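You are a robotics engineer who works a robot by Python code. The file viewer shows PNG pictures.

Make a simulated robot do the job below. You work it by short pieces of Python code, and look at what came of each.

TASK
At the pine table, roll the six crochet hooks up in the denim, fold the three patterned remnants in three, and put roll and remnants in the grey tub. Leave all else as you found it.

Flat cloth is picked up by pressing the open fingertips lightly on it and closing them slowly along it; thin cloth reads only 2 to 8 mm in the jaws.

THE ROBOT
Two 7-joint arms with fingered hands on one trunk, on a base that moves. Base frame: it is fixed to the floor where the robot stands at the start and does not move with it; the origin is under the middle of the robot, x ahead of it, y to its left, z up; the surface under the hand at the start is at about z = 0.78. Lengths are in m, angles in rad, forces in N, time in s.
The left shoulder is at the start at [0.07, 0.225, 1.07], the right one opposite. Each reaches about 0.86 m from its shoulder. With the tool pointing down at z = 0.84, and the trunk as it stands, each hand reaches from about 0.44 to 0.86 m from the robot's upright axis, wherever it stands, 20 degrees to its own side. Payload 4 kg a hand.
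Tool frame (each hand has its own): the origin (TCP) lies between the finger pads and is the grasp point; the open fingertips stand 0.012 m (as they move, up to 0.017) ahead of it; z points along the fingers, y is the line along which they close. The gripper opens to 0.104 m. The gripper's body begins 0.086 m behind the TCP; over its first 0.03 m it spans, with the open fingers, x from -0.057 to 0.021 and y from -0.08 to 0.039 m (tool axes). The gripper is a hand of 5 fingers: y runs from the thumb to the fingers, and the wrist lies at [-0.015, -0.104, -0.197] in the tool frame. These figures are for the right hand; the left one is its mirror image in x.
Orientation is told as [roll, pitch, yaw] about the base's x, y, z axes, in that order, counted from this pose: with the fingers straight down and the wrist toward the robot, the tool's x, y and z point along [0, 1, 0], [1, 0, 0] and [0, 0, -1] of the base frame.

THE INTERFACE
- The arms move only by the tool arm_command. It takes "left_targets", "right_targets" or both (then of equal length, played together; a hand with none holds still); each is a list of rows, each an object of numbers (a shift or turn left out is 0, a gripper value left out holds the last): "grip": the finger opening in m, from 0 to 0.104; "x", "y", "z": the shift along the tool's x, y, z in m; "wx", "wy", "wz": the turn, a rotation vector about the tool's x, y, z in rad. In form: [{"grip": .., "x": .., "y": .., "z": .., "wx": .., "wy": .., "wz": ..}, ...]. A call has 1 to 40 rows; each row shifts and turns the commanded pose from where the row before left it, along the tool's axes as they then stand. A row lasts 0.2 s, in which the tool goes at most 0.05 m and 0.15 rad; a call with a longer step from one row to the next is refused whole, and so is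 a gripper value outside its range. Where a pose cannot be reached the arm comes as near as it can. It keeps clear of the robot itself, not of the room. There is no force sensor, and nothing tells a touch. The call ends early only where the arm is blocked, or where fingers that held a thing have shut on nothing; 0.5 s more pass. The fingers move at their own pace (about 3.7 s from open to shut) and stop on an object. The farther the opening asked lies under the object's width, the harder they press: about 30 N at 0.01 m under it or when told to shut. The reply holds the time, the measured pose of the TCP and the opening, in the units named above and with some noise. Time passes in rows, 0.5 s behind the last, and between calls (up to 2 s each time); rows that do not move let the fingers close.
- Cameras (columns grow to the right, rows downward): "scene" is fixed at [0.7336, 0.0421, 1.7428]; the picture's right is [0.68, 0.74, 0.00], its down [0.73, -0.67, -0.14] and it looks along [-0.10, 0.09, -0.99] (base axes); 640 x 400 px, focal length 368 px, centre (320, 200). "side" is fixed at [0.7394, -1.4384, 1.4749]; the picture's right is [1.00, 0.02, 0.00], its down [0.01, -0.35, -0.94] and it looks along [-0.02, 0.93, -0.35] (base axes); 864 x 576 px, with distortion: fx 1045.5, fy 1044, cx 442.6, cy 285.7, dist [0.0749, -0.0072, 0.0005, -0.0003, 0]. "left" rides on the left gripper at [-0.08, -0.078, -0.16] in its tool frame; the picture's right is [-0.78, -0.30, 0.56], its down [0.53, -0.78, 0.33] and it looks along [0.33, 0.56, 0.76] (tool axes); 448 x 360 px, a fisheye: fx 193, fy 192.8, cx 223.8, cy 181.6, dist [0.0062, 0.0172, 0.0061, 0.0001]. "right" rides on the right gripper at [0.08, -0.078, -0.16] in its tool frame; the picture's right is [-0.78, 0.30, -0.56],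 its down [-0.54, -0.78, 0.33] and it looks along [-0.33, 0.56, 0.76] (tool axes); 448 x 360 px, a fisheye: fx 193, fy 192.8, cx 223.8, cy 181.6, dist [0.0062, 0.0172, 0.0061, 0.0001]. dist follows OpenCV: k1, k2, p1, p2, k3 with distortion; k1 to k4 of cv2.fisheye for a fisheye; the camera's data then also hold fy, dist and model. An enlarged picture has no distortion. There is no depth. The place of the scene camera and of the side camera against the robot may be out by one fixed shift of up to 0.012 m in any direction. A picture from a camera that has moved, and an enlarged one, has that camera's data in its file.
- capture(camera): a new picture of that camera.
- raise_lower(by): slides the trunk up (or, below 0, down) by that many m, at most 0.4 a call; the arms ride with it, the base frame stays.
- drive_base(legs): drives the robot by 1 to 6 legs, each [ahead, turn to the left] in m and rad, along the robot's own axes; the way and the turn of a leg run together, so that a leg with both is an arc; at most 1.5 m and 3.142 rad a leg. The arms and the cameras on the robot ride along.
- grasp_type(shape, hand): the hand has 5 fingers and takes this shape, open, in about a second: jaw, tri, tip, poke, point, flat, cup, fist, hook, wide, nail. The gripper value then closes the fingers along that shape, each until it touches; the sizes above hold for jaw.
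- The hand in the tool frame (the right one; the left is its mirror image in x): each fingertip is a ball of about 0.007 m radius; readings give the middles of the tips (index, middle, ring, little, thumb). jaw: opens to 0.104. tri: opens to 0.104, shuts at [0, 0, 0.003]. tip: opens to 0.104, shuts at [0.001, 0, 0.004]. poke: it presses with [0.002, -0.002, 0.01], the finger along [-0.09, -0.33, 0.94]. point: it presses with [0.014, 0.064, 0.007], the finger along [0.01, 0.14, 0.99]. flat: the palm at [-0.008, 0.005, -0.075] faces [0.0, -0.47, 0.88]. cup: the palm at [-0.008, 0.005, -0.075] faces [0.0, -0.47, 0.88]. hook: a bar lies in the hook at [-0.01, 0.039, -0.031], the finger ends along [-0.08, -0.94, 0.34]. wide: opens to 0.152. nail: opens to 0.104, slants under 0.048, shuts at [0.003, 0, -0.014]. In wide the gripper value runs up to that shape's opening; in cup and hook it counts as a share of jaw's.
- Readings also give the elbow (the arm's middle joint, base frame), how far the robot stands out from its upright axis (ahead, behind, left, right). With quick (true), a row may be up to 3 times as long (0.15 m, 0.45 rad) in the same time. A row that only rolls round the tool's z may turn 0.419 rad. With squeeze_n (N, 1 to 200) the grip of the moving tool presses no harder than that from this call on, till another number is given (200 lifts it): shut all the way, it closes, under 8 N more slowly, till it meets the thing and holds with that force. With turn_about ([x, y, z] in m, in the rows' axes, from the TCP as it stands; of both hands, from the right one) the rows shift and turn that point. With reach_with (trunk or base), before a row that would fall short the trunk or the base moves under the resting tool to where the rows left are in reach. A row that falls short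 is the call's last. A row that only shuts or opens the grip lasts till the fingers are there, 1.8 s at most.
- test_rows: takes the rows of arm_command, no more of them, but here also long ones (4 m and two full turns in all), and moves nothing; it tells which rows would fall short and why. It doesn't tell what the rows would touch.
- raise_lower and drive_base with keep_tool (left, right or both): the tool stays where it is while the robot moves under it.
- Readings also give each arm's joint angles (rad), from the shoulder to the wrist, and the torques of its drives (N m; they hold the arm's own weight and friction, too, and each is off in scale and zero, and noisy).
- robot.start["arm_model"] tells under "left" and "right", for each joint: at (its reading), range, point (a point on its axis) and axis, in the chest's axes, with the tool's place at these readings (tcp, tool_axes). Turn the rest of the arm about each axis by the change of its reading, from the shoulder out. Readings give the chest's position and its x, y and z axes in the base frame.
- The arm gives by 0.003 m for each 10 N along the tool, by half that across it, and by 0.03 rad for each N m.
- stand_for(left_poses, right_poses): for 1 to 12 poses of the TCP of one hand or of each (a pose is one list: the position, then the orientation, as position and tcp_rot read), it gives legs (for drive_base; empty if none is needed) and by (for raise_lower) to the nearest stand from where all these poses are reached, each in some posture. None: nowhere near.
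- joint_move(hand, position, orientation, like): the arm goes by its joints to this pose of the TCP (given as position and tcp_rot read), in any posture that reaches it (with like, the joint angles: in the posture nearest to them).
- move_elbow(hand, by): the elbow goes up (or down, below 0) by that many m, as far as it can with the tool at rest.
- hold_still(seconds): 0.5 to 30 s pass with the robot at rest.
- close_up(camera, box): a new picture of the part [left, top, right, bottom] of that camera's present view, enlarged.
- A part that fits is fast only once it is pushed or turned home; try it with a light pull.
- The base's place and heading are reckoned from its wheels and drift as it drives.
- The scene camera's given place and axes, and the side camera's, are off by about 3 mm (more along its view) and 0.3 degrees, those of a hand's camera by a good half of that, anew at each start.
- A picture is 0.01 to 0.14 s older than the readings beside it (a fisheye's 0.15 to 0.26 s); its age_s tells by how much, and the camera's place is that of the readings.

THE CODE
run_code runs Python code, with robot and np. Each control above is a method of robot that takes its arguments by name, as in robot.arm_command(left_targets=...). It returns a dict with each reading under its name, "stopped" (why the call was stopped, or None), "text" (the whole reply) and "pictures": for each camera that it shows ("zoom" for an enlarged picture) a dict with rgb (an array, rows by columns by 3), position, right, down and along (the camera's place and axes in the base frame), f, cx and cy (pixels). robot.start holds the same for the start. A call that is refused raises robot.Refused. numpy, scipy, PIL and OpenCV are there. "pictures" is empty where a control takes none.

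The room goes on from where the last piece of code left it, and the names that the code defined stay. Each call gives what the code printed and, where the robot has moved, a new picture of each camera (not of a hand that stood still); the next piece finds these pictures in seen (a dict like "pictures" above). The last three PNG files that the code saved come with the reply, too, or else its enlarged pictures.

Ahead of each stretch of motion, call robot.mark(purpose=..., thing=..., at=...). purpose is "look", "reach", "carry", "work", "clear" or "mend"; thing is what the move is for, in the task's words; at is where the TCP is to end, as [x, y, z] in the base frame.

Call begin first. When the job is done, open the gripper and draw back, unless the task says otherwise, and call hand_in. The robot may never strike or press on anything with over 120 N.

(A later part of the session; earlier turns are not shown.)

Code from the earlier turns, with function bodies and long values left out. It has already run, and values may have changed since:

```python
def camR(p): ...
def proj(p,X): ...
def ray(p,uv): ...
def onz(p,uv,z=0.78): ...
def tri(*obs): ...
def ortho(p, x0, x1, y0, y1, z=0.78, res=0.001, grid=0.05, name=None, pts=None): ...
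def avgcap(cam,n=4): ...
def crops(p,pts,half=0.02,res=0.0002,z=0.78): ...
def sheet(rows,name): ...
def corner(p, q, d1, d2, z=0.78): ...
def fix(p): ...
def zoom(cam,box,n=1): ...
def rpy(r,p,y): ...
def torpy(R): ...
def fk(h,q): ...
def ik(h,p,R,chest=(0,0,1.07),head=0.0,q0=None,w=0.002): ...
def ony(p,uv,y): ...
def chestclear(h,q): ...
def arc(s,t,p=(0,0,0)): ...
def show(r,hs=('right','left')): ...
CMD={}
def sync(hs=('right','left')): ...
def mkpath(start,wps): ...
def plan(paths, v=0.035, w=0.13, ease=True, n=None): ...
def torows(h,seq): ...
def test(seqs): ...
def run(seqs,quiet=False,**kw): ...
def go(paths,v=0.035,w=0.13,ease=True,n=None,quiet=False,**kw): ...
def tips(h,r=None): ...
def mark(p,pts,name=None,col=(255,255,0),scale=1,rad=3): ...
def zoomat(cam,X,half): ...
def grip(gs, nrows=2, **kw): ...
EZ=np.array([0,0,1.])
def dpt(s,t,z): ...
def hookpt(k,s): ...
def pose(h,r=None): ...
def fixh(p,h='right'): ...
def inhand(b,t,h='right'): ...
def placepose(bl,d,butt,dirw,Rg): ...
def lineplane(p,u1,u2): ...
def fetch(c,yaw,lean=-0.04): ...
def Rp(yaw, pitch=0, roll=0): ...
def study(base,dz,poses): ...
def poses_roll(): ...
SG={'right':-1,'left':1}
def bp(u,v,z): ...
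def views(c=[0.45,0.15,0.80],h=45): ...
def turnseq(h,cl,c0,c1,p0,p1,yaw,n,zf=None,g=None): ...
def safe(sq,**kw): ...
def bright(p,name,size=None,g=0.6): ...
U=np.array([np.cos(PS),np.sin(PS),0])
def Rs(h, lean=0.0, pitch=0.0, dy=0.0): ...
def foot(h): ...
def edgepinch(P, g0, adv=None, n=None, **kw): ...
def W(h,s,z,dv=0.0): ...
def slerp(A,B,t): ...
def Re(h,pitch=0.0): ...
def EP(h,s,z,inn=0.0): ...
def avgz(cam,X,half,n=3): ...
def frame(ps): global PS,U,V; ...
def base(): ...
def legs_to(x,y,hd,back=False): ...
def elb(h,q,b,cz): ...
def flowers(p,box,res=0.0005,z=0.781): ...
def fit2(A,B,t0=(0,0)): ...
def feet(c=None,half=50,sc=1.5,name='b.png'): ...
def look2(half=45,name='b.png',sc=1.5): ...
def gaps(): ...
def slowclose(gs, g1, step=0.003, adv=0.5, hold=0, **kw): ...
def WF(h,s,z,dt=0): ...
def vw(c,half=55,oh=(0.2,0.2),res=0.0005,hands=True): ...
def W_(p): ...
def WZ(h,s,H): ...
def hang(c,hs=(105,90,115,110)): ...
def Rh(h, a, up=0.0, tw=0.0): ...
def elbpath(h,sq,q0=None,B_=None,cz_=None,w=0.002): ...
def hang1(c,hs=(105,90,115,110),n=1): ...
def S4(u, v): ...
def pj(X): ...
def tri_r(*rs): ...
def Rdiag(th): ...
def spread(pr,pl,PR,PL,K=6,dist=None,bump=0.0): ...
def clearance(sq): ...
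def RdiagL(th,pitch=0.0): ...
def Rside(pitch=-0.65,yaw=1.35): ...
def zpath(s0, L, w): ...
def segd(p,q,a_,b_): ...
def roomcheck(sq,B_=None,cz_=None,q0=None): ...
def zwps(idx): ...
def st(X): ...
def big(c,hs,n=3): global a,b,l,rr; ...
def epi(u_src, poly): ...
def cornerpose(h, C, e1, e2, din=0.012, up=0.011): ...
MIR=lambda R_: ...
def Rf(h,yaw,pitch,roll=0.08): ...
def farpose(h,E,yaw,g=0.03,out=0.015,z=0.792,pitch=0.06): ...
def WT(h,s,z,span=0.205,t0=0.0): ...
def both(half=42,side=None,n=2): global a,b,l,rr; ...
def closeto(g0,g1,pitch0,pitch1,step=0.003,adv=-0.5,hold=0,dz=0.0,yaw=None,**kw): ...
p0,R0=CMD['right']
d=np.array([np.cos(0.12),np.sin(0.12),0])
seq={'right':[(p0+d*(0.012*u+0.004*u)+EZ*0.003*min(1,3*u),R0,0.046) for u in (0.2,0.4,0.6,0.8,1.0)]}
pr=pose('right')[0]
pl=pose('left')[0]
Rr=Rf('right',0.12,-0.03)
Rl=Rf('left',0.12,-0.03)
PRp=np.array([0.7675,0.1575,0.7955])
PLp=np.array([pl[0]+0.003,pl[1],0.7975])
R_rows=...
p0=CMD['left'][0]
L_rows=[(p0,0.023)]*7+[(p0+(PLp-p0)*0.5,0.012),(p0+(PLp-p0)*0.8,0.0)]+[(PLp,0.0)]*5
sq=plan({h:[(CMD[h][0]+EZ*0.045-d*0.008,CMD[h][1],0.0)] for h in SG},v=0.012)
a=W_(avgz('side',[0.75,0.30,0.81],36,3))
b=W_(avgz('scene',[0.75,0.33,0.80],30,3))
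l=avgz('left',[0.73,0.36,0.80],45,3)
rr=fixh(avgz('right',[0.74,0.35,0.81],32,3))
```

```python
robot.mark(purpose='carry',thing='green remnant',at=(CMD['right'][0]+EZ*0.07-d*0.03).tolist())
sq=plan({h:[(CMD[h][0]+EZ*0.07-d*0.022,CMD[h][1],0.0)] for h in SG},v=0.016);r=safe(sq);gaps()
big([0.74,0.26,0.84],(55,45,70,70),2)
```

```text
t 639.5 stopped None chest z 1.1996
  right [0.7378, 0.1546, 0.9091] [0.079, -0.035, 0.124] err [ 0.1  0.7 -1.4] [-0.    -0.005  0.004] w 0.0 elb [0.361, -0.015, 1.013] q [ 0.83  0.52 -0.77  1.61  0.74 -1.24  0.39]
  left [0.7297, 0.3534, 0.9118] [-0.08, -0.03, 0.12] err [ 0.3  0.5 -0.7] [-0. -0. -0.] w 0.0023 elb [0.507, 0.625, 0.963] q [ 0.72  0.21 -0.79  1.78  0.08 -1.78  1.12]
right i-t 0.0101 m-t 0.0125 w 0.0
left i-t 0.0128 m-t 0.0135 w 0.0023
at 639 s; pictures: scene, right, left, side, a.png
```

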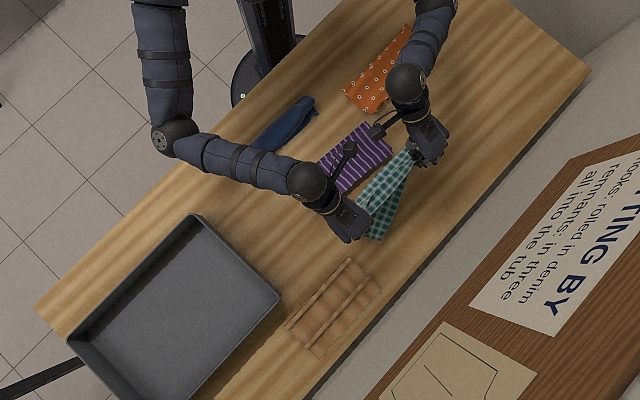

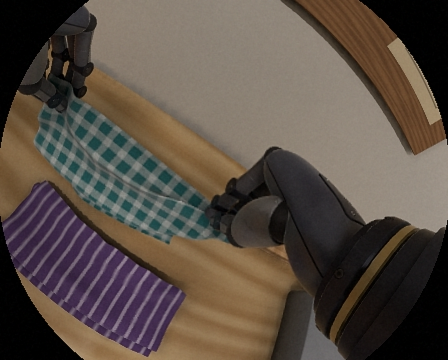

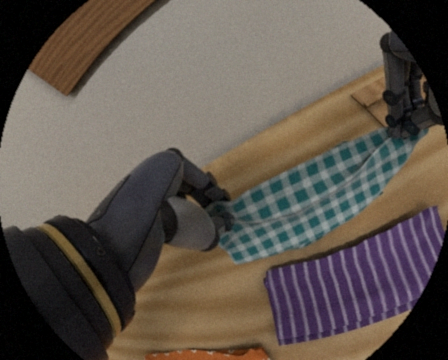

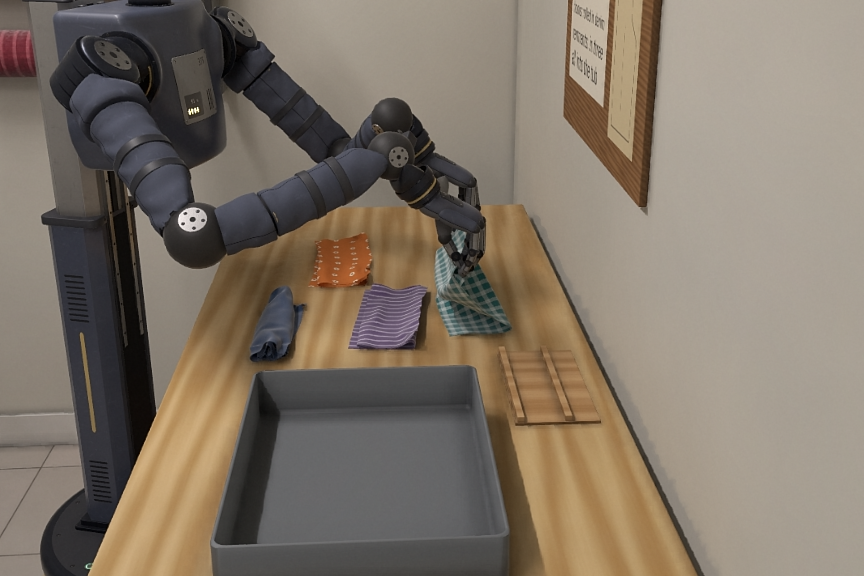

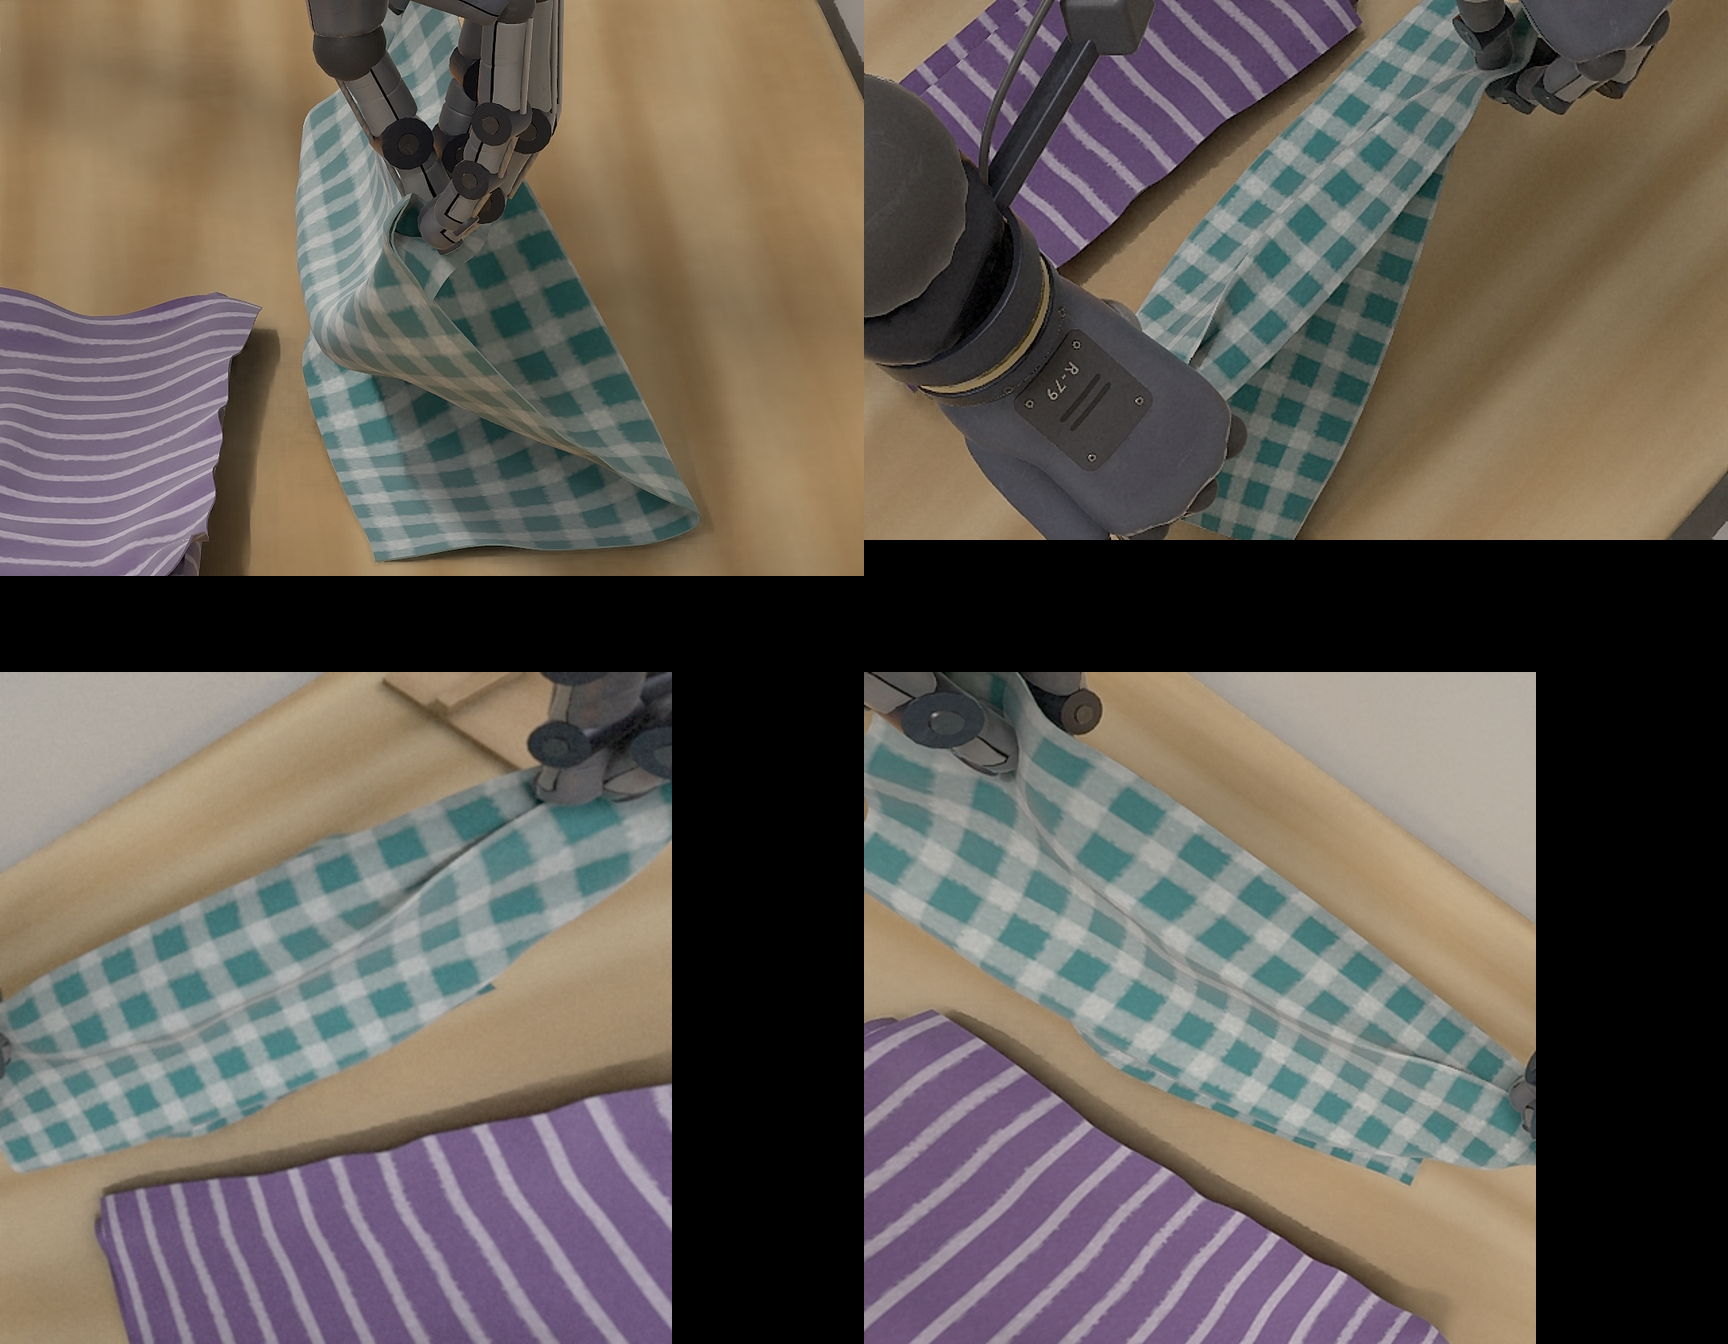

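```python
a=W_(avgz('side',[0.775,0.19,0.825],42,3));b=W_(avgz('scene',[0.77,0.24,0.82],45,3));l=avgz('left',[0.78,0.17,0.80],45,3);rr=fixh(avgz('right',[0.76,0.18,0.80],50,3))
sheet([[bright(a,None,(864,576),0.8),bright(b,None,(864,540),0.7)],[bright(l,None,(672,672),0.6),bright(rr,None,(672,672),0.6)]],'a.png')
```

```text
at 639 s; pictures: a.png
```

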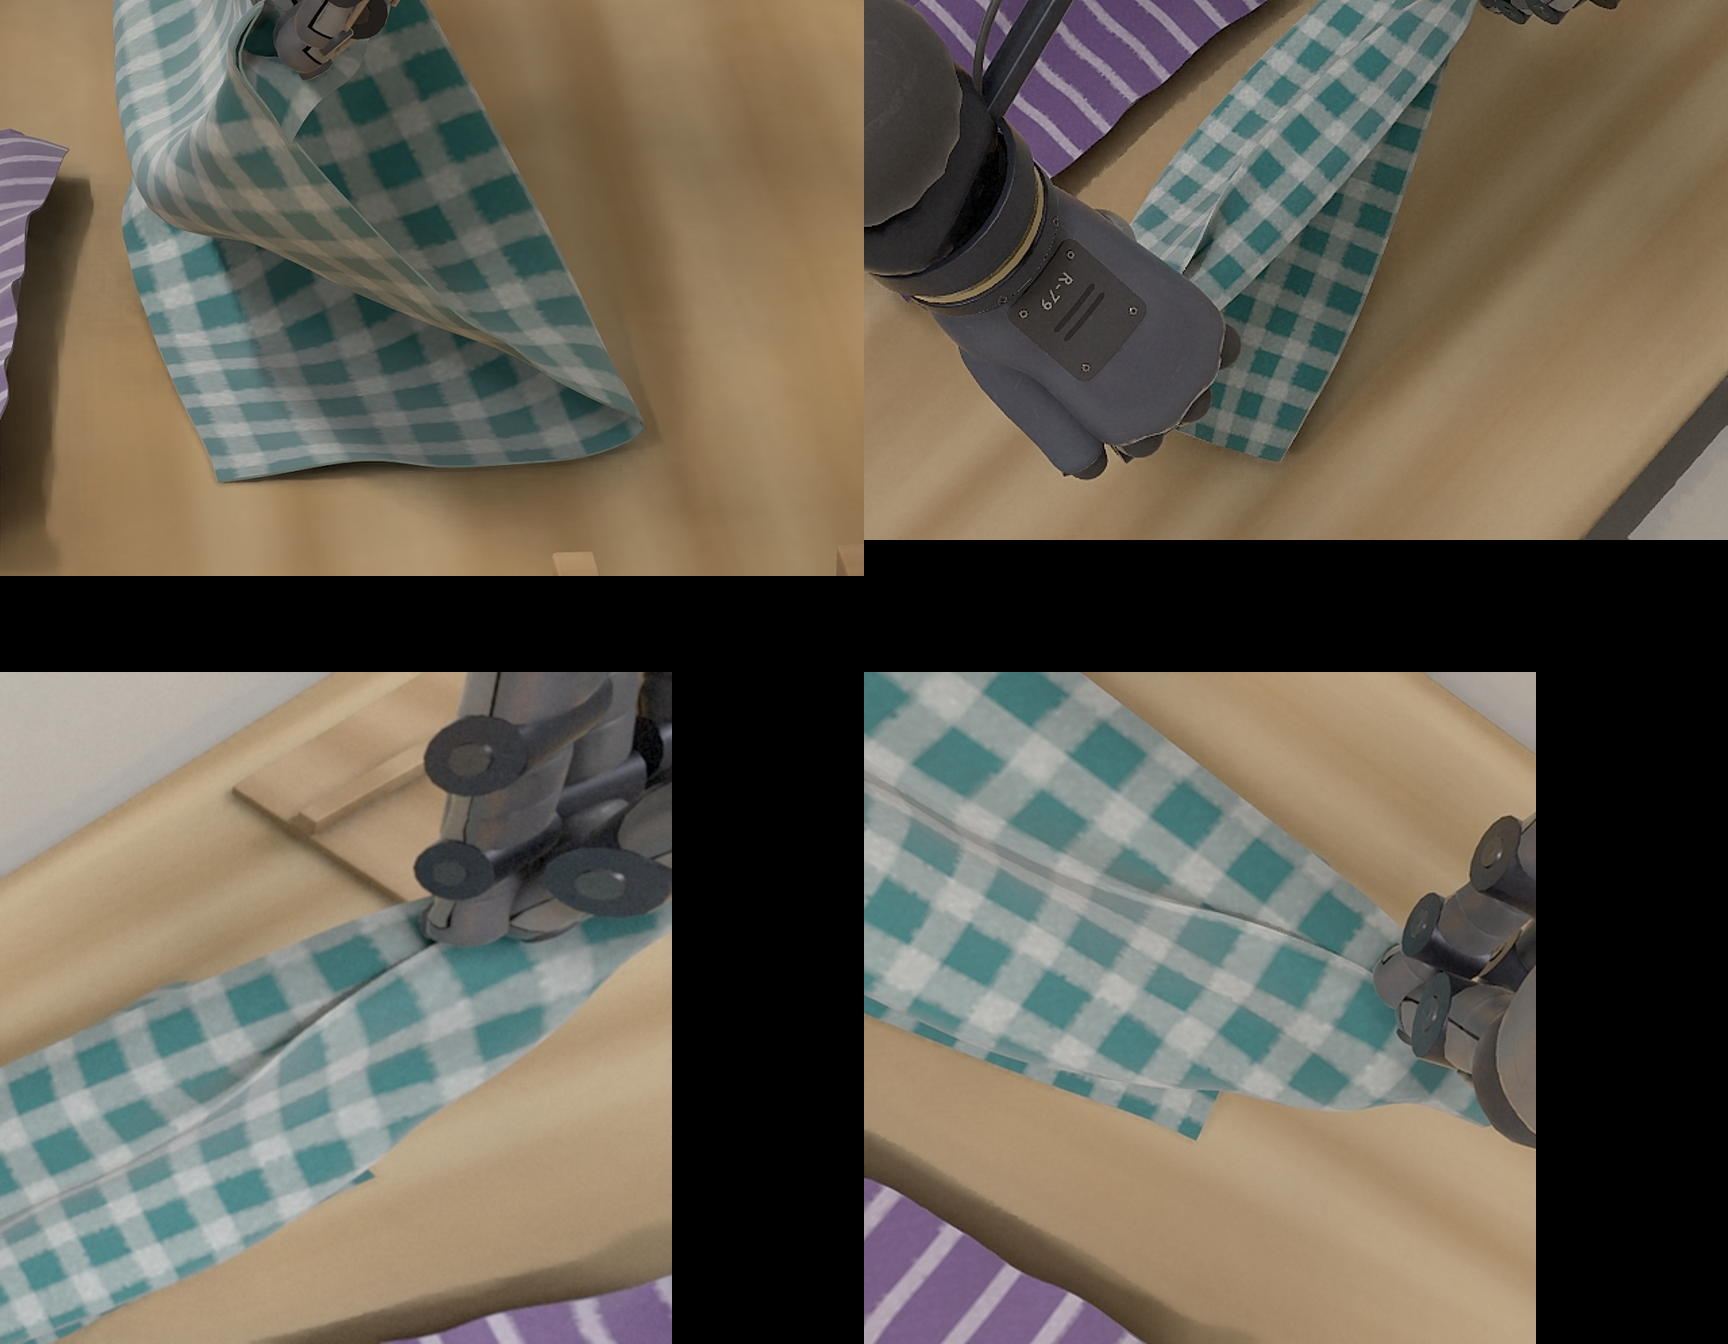

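```python
print('end',tri(S4(643,425),S4(1283,461)))
poly=[(643,425),(600,345),(550,255),(500,160),(455,70),(420,0)]
for u in [(1305,420),(1330,372),(1355,318),(1380,255),(1410,165),(1445,60)]: print(u,epi(u,poly))
print('bottom corner',tri(S4(219,482),S4(1197,1140)))
```

```text
end (array([0.8232, 0.1804, 0.7899]), [0.0005, 0.0005])
(1305, 420) (0.0, array([0.8155, 0.198 , 0.8001]), (np.float64(607.4137931034483), np.float64(358.7931034482759)))
(1330, 372) (0.0, array([0.8074, 0.2185, 0.8086]), (np.float64(572.4137931034483), np.float64(295.3448275862069)))
(1355, 318) (0.0, array([0.7971, 0.2396, 0.8215]), (np.float64(529.3103448275862), np.float64(215.68965517241378)))
(1380, 255) (0.0, array([0.784 , 0.2614, 0.8406]), (np.float64(476.7241379310345), np.float64(113.44827586206895)))
(1410, 165) (0.005, array([0.7673, 0.2913, 0.86  ]), (np.float64(420.0), np.float64(0.0)))
(1445, 60) (0.0272, array([0.7571, 0.3372, 0.8437]), (np.float64(420.0), np.float64(0.0)))
bottom corner (array([0.7196, 0.1621, 0.7817]), [0.0008, 0.0008])
at 639 s; pictures: none, as the robot has not moved
```

```python
pr,Rr=CMD['right'];pl=CMD['left'][0];print(np.linalg.norm(pr-pl))
RQ=Rp(0.42,0.25,0.25)
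wp=[(np.array([0.724,0.160,0.872]),Rp(0.18,-0.03,0.14),0.0),(np.array([0.728,0.168,0.843]),Rp(0.25,0.05,0.2),0.0),(np.array([0.760,0.181,0.826]),Rp(0.34,0.15,0.24),0.0),(np.array([0.790,0.197,0.812]),RQ,0.0)]
print([np.linalg.norm(x[0]-pl).round(3) for x in wp])
sq=plan({'right':wp},v=0.014,w=0.1);print(clearance({'right':sq['right'],'left':[(*CMD['left'],0)]*len(sq['right'])}))
robot.mark(purpose='mend',thing='green remnant (lay the top layer back on the fold)',at=wp[-1][0].tolist())
r=safe(sq);gaps();big([0.775,0.21,0.815],(42,45,50,55),2)
```

```text
0.19918305650832854
[np.float64(0.197), np.float64(0.198), np.float64(0.195), np.float64(0.195)]
[0.069 0.076 0.083 0.089 0.095 0.099 0.1   0.104 0.11  0.117 0.126 0.131]
t 642.3 stopped None chest z 1.1988
  right [0.7897, 0.198, 0.8113] [0.253, 0.246, 0.422] err [-0.3  1.  -0.7] [ 0.004 -0.002  0.001] w 0.0 elb [0.457, 0.094, 1.054] q [ 1.08  0.12 -0.85  0.62  1.11 -1.18 -0.27]
right i-t 0.0101 m-t 0.0125 w 0.0
left i-t 0.0128 m-t 0.0135 w 0.0023
at 642 s; pictures: scene, right, side, a.png
```

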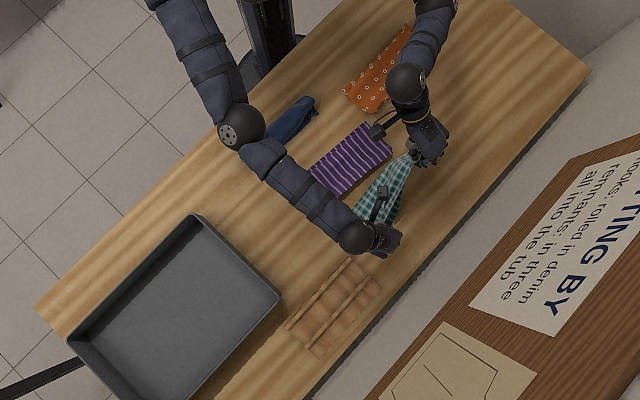

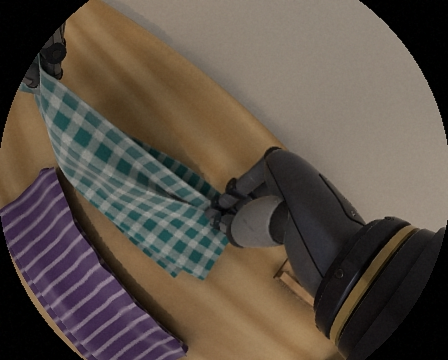

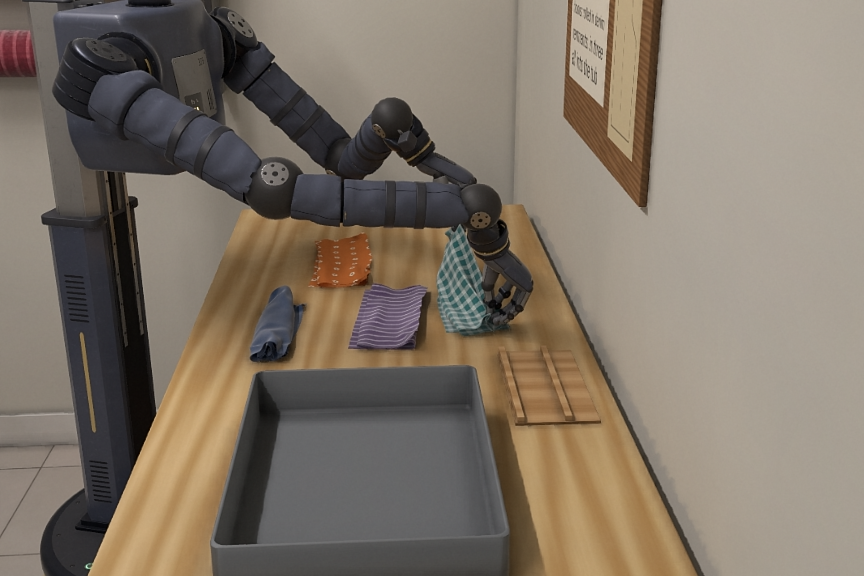

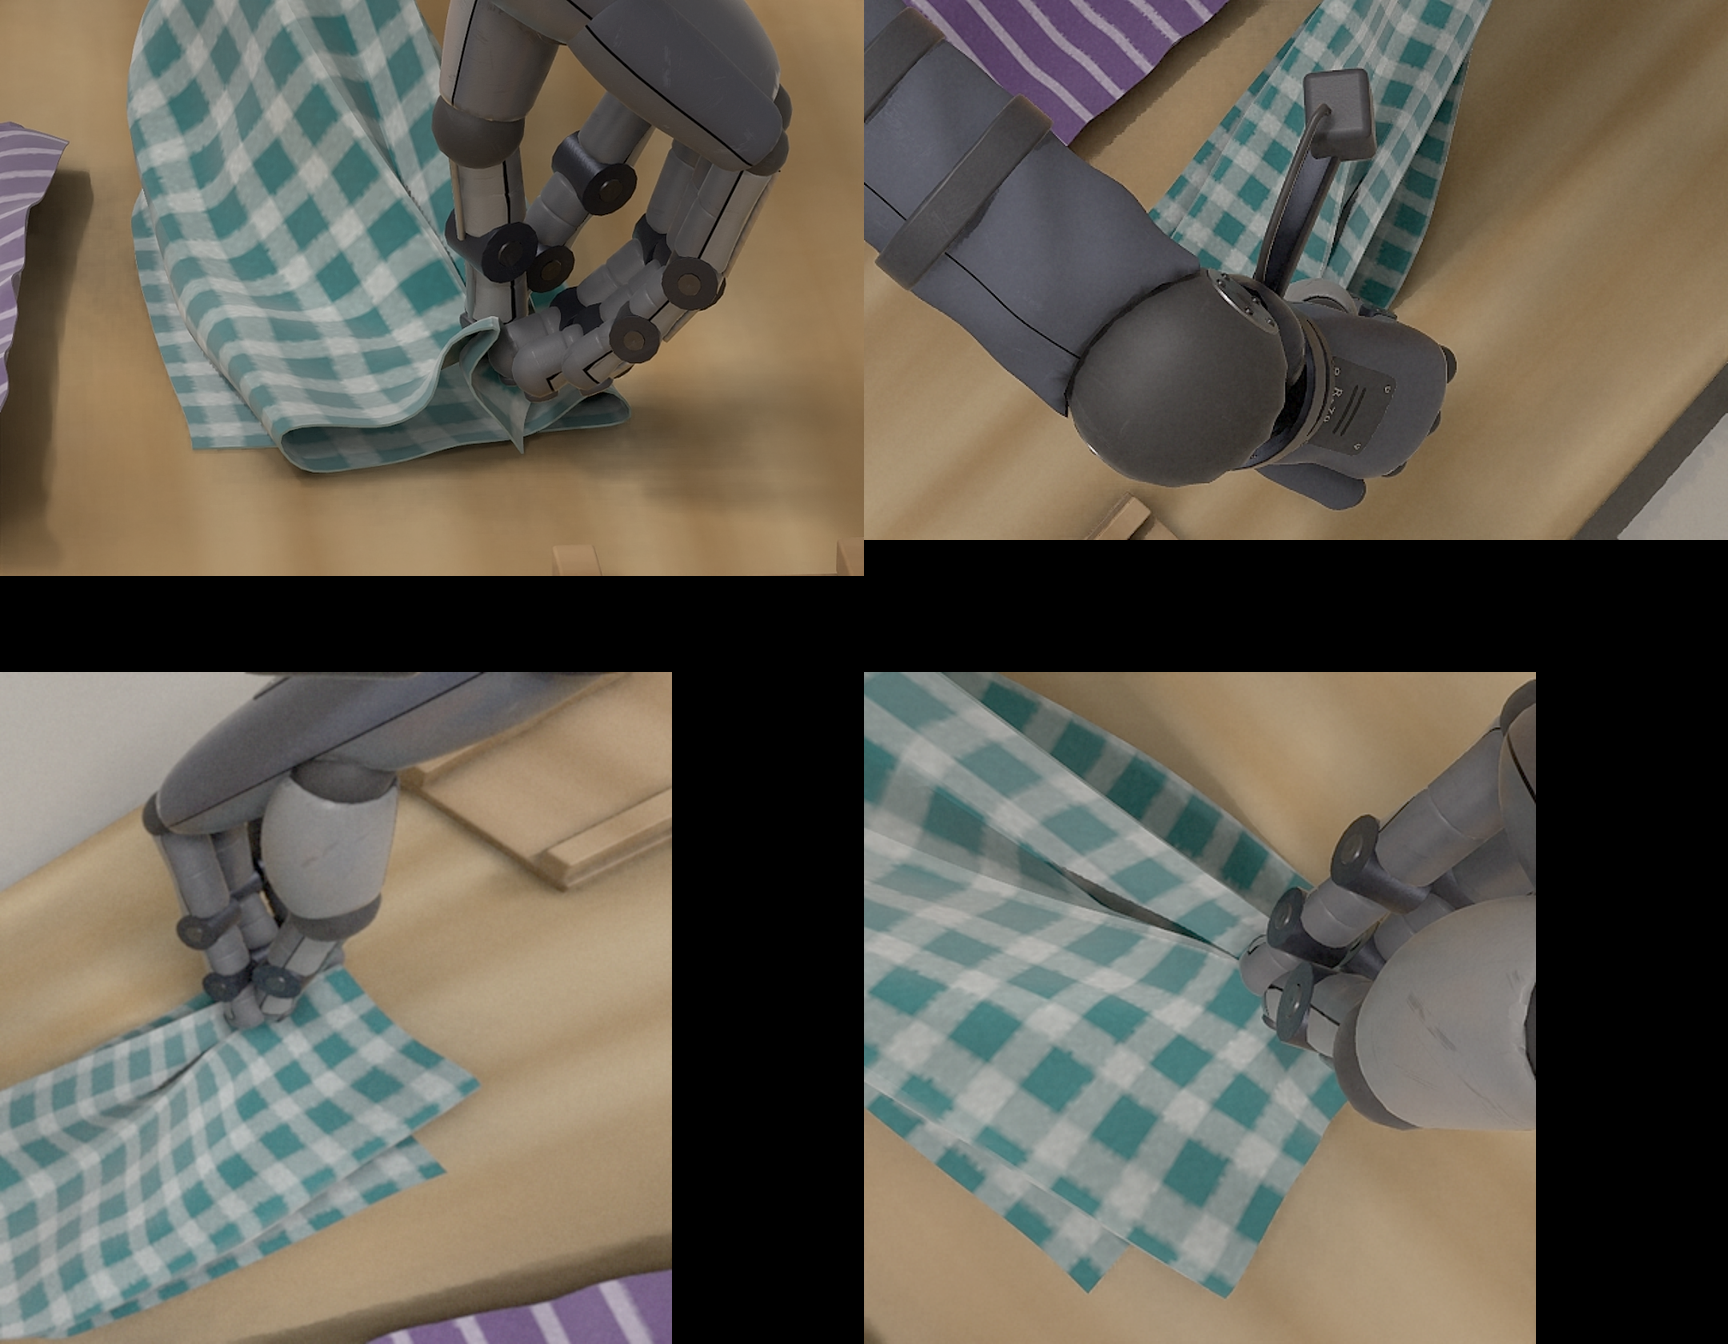

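```python
poly=[(1392,308),(1420,260),(1435,222),(1448,175),(1462,110),(1470,60)]
for u in [(1308,888),(1270,853),(1200,800),(1120,750),(1040,703)]: print(u,epi(u,poly))
print('end',onz(*S4(630,410),0.787),onz(*S4(630,410),0.792))
print('near fold end',tri(S4(280,440),S4(480,1082),S4(1227,1298)),'bottom corner',tri(S4(192,449),S4(446,1172),S4(1089,1293)))
print(tips('right').round(4))
```

```text
(1308, 888) (0.0116, array([0.8064, 0.2179, 0.8276]), (np.float64(1392.0), np.float64(308.0)))
(1270, 853) (0.0026, array([0.8123, 0.2274, 0.7948]), (np.float64(1392.0), np.float64(308.0)))
(1200, 800) (0.0004, array([0.8078, 0.2488, 0.791 ]), (np.float64(1415.1724137931035), np.float64(268.2758620689655)))
(1120, 750) (0.0002, array([0.7965, 0.268 , 0.8064]), (np.float64(1436.7931034482758), np.float64(215.51724137931035)))
(1040, 703) (0.0002, array([0.7844, 0.2804, 0.8286]), (np.float64(1449.448275862069), np.float64(168.27586206896552)))
end [0.8211 0.1922 0.787 ] [0.8205 0.1805 0.792 ]
near fold end (array([0.7352, 0.1569, 0.7934]), [0.0001, 0.0008, 0.0008]) bottom corner (array([0.7133, 0.1777, 0.7818]), [0.0004, 0.0009, 0.0009])
[[0.7905 0.2066 0.8084]
 [0.7934 0.1875 0.8034]
 [0.7998 0.1732 0.8048]
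 [0.8107 0.1586 0.8125]
 [0.788  0.197  0.8095]]
at 642 s; pictures: none, as the robot has not moved
```

```python
pr,Rr=CMD['right'];pl,Rl=CMD['left'];dq=np.array([np.cos(0.42),np.sin(0.42),0]);eq=np.array([-dq[1],dq[0],0])
RQ2=Rp(0.42,0.15,0.2)
robot.mark(purpose='mend',thing='green remnant (take all three layers with the right hand)',at=[0.80,0.22,0.797])
Rrows=[(pr+dq*0.002+EZ*0.001,Rr),(pr+dq*0.005+EZ*0.003,Rr),(pr+dq*0.008+EZ*0.006,Rr),(pr+dq*0.010+EZ*0.010+eq*0.002,slerp(Rr,RQ2,0.3)),(pr+dq*0.012+EZ*0.016+eq*0.007,slerp(Rr,RQ2,0.6)),(pr+dq*0.013+EZ*0.022+eq*0.013,RQ2),(pr+dq*0.014+EZ*0.026+eq*0.018,RQ2),(pr+dq*0.014+EZ*0.027+eq*0.02,RQ2)]
Lrows=[pl]*3+[pl+EZ*0.012*u for u in (0.15,0.4,0.7,0.9,1.0)]
r=safe({'right':[(p,R_,0.032) for p,R_ in Rrows],'left':[(p,Rl,0.0) for p in Lrows]});gaps();big([0.785,0.22,0.805],(36,40,45,50),2)
```

```text
t 644.5 stopped None chest z 1.1988
  right [0.795, 0.2213, 0.8379] [0.199, 0.148, 0.419] err [ 0.4  0.3 -1.1] [-0.    -0.002 -0.001] w 0.0331 elb [0.444, 0.078, 1.04] q [ 1.03  0.18 -0.86  0.88  1.04 -1.16 -0.13]
  left [0.7301, 0.3538, 0.9234] [-0.08, -0.03, 0.12] err [ 0.7  0.9 -1.1] [-0. -0. -0.] w 0.0023 elb [0.511, 0.622, 0.967] q [ 0.74  0.21 -0.78  1.79  0.09 -1.81  1.11]
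right i-t 0.0486 m-t 0.0502 w 0.0331
left i-t 0.0128 m-t 0.0135 w 0.0023
at 645 s; pictures: scene, right, left, side, a.png
```

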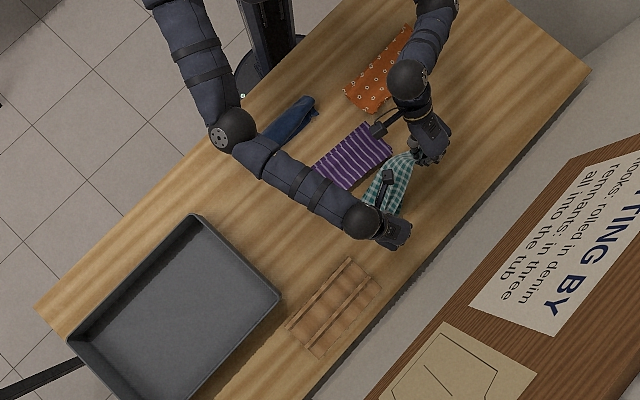

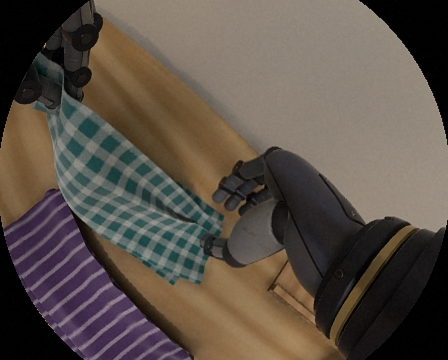

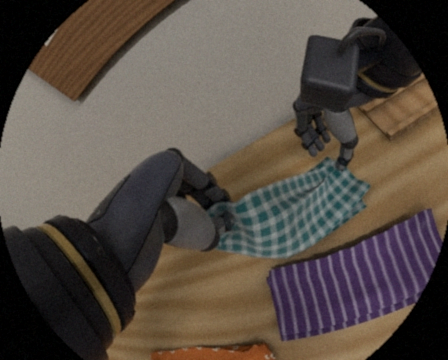

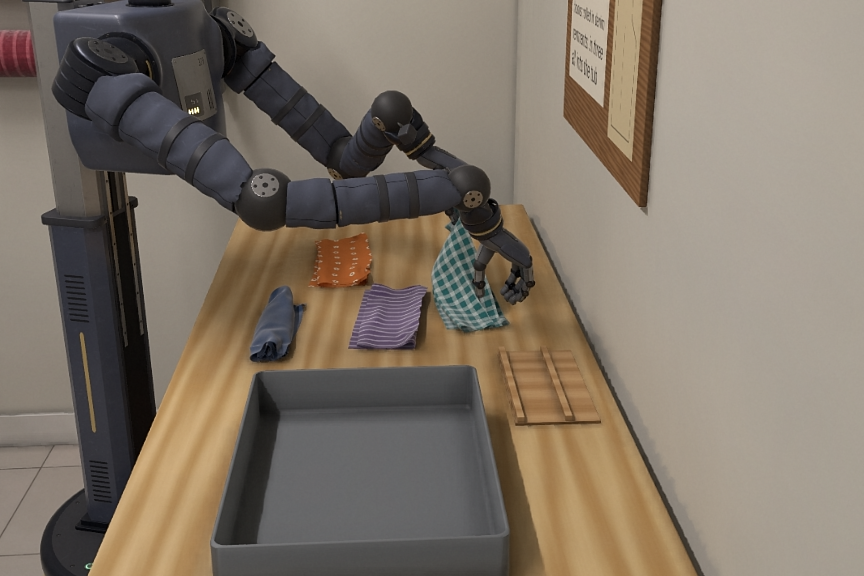

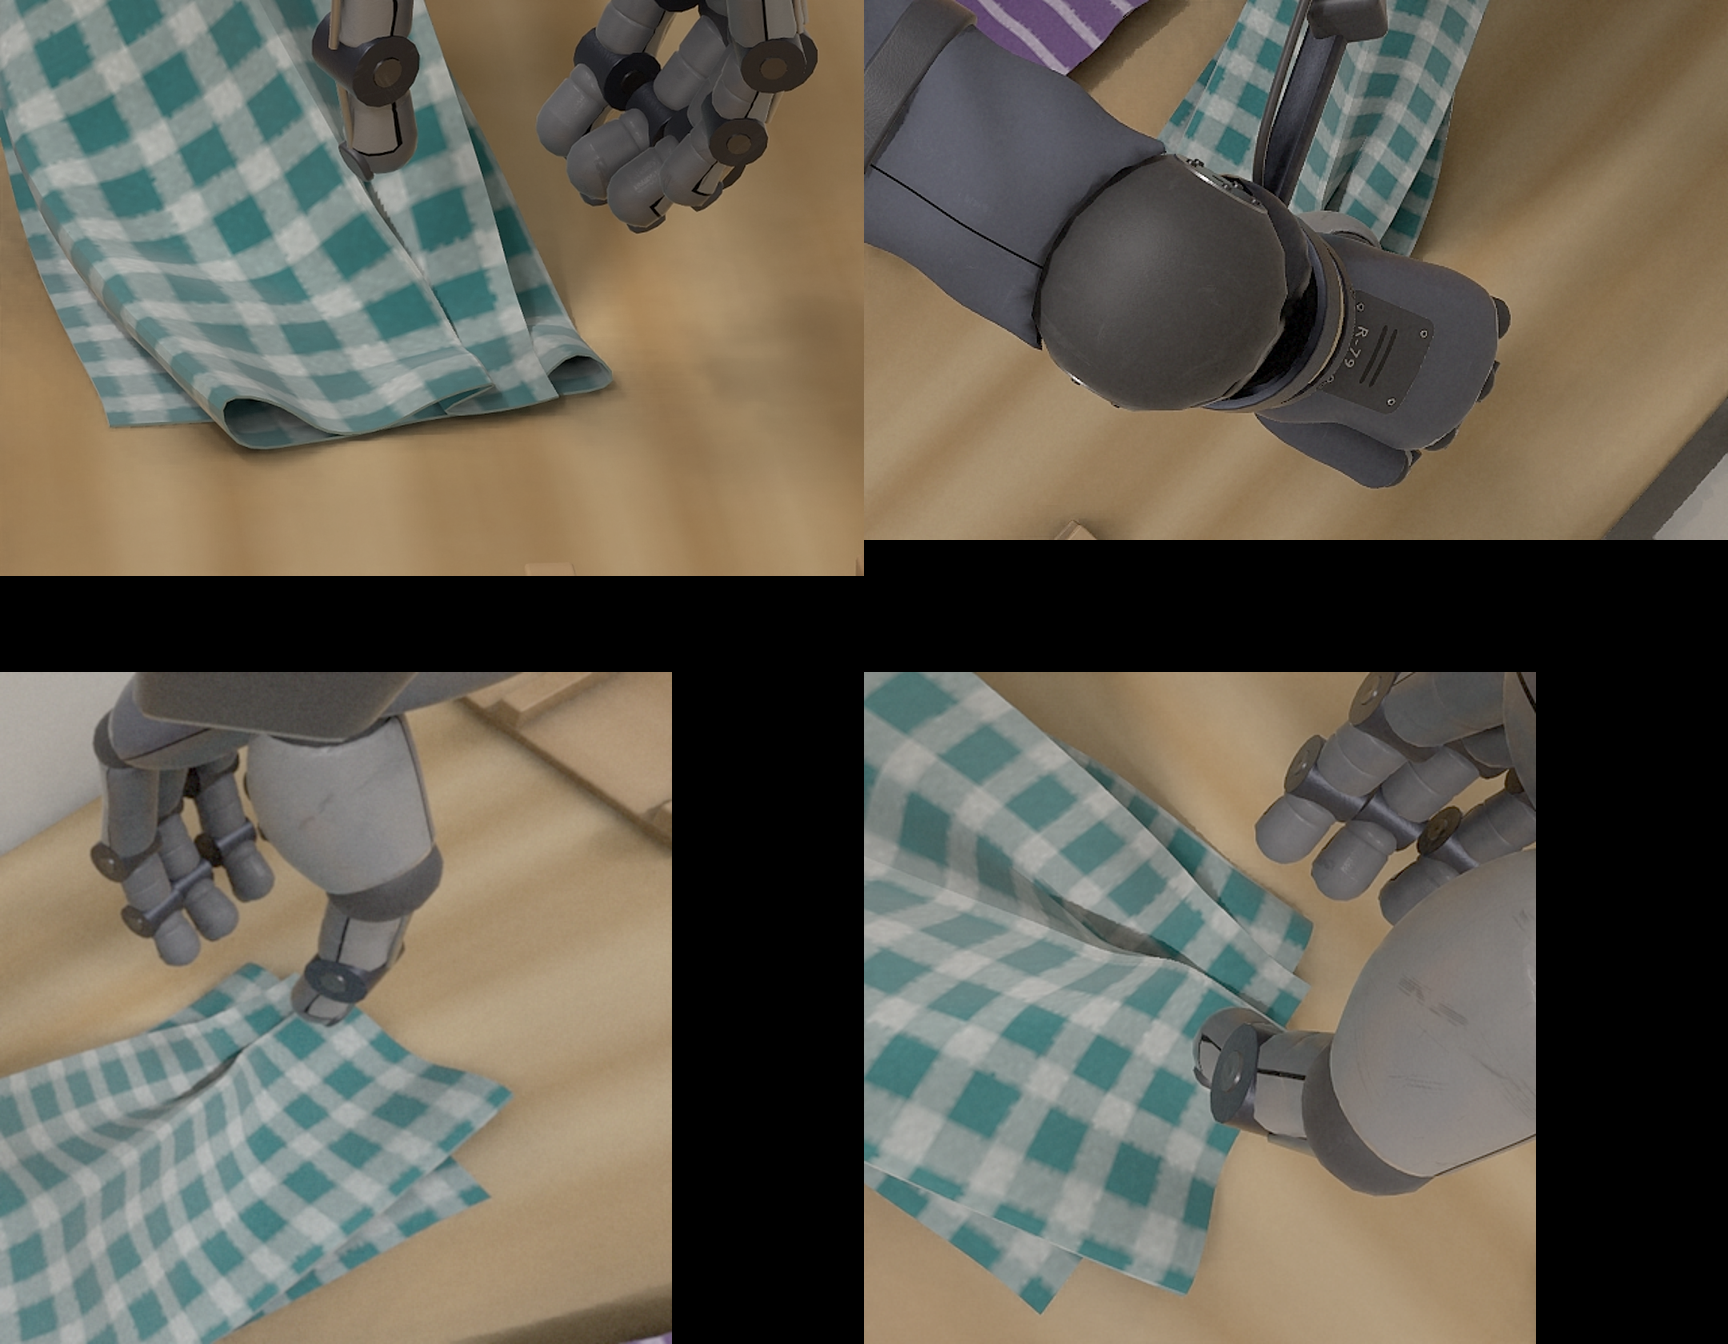

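```python
poly=[(612,378),(575,328),(545,270),(515,200),(490,150),(468,115)]
for u in [(1313,930),(1270,893),(1225,852),(1170,808),(1110,770)]: print('nose',u,epi(u,poly))
poly=[(553,397),(530,340),(505,260),(485,190),(462,110),(440,40),(428,0)]
for u in [(1307,990),(1240,925),(1190,870),(1120,800),(1050,735)]: print('top',u,epi(u,poly))
poly=[(1418,255),(1436,195),(1447,140),(1455,95)]
for u in [(1225,852),(1170,808),(1110,770)]: print('nose/scene',u,epi(u,poly))
```

```text
nose (1313, 930) (0.0, array([0.8187, 0.21  , 0.7896]), (np.float64(600.5172413793103), np.float64(362.48275862068965)))
nose (1270, 893) (0.0, array([0.8177, 0.2249, 0.7857]), (np.float64(592.8620689655172), np.float64(352.13793103448273)))
nose (1225, 852) (0.0, array([0.8176, 0.2414, 0.78  ]), (np.float64(589.0344827586207), np.float64(346.9655172413793)))
nose (1170, 808) (0.0, array([0.8144, 0.2608, 0.7784]), (np.float64(570.8620689655172), np.float64(320.0)))
nose (1110, 770) (0.0, array([0.7994, 0.275 , 0.8065]), (np.float64(502.9310344827586), np.float64(175.86206896551724)))
top (1307, 990) (0.0, array([0.8055, 0.2004, 0.7927]), (np.float64(540.3103448275862), np.float64(365.55172413793105)))
top (1240, 925) (0.0, array([0.8059, 0.224 , 0.7843]), (np.float64(537.9310344827586), np.float64(359.6551724137931)))
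top (1190, 870) (0.0002, array([0.786 , 0.2434, 0.8452]), (np.float64(446.82758620689657), np.float64(61.72413793103448)))
top (1120, 800) (0.0004, array([0.7848, 0.2632, 0.8437]), (np.float64(438.7586206896552), np.float64(35.86206896551724)))
top (1050, 735) (0.0, array([0.8128, 0.3053, 0.7412]), (np.float64(553.0), np.float64(397.0)))
nose/scene (1225, 852) (0.0106, array([0.8034, 0.2455, 0.8294]), (np.float64(1418.0), np.float64(255.0)))
nose/scene (1170, 808) (0.0002, array([0.8081, 0.2593, 0.7964]), (np.float64(1419.8620689655172), np.float64(248.79310344827587)))
nose/scene (1110, 770) (0.0, array([0.7961, 0.2734, 0.8169]), (np.float64(1436.0), np.float64(195.0)))
at 645 s; pictures: none, as the robot has not moved
```

```python
pr,Rr=CMD['right'];pl,Rl=CMD['left']
robot.mark(purpose='mend',thing='green remnant (raise the fold for the right hand)',at=[0.80,0.225,0.84])
sq=plan({'left':[(pl+[0.02,0.0,0.07],Rl,0.0)],'right':[(pr+[0.004,0.0,0.003],Rp(0.42,0.12,0.65),0.04)]},v=0.014,w=0.1);roomcheck(sq);print(clearance(sq))
r=safe(sq);gaps();big([0.775,0.27,0.835],(50,45,60,60),2)
```

```text
left rim dist forearm/hand/cam [0.545 0.5   0.448] min z elbow/wrist/cam [0.969 1.122 1.094] ikerr 0.0 q end [ 0.88  0.18 -0.71  1.77  0.16 -1.92  1.04] elb [0.54 0.6  1.  ]
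right rim dist forearm/hand/cam [0.22 0.22 0.22] min z elbow/wrist/cam [1.041 1.001 1.023] ikerr 0.0 q end [ 1.17  0.02 -0.6   0.21  1.39 -1.22 -0.53] elb [0.48 0.11 1.09]
[0.11  0.122 0.136 0.151 0.166 0.183 0.188]
t 646.7 stopped None chest z 1.2
  left [0.7499, 0.3529, 0.9941] [-0.079, -0.03, 0.12] err [ 0.5 -0.  -0.4] [0.001 0.    0.   ] w 0.0023 elb [0.552, 0.618, 1.019] q [ 0.94  0.22 -0.79  1.76  0.25 -1.9   1.12]
  right [0.7964, 0.2219, 0.8414] [0.649, 0.119, 0.424] err [-2.2  0.9 -0.6] [-0.    -0.001  0.004] w 0.0394 elb [0.486, 0.129, 1.105] q [ 1.23 -0.02 -0.65  0.06  1.47 -1.21 -0.62]
right i-t 0.0545 m-t 0.0562 w 0.0394
left i-t 0.0128 m-t 0.0135 w 0.0023
at 647 s; pictures: scene, right, left, side, a.png
```

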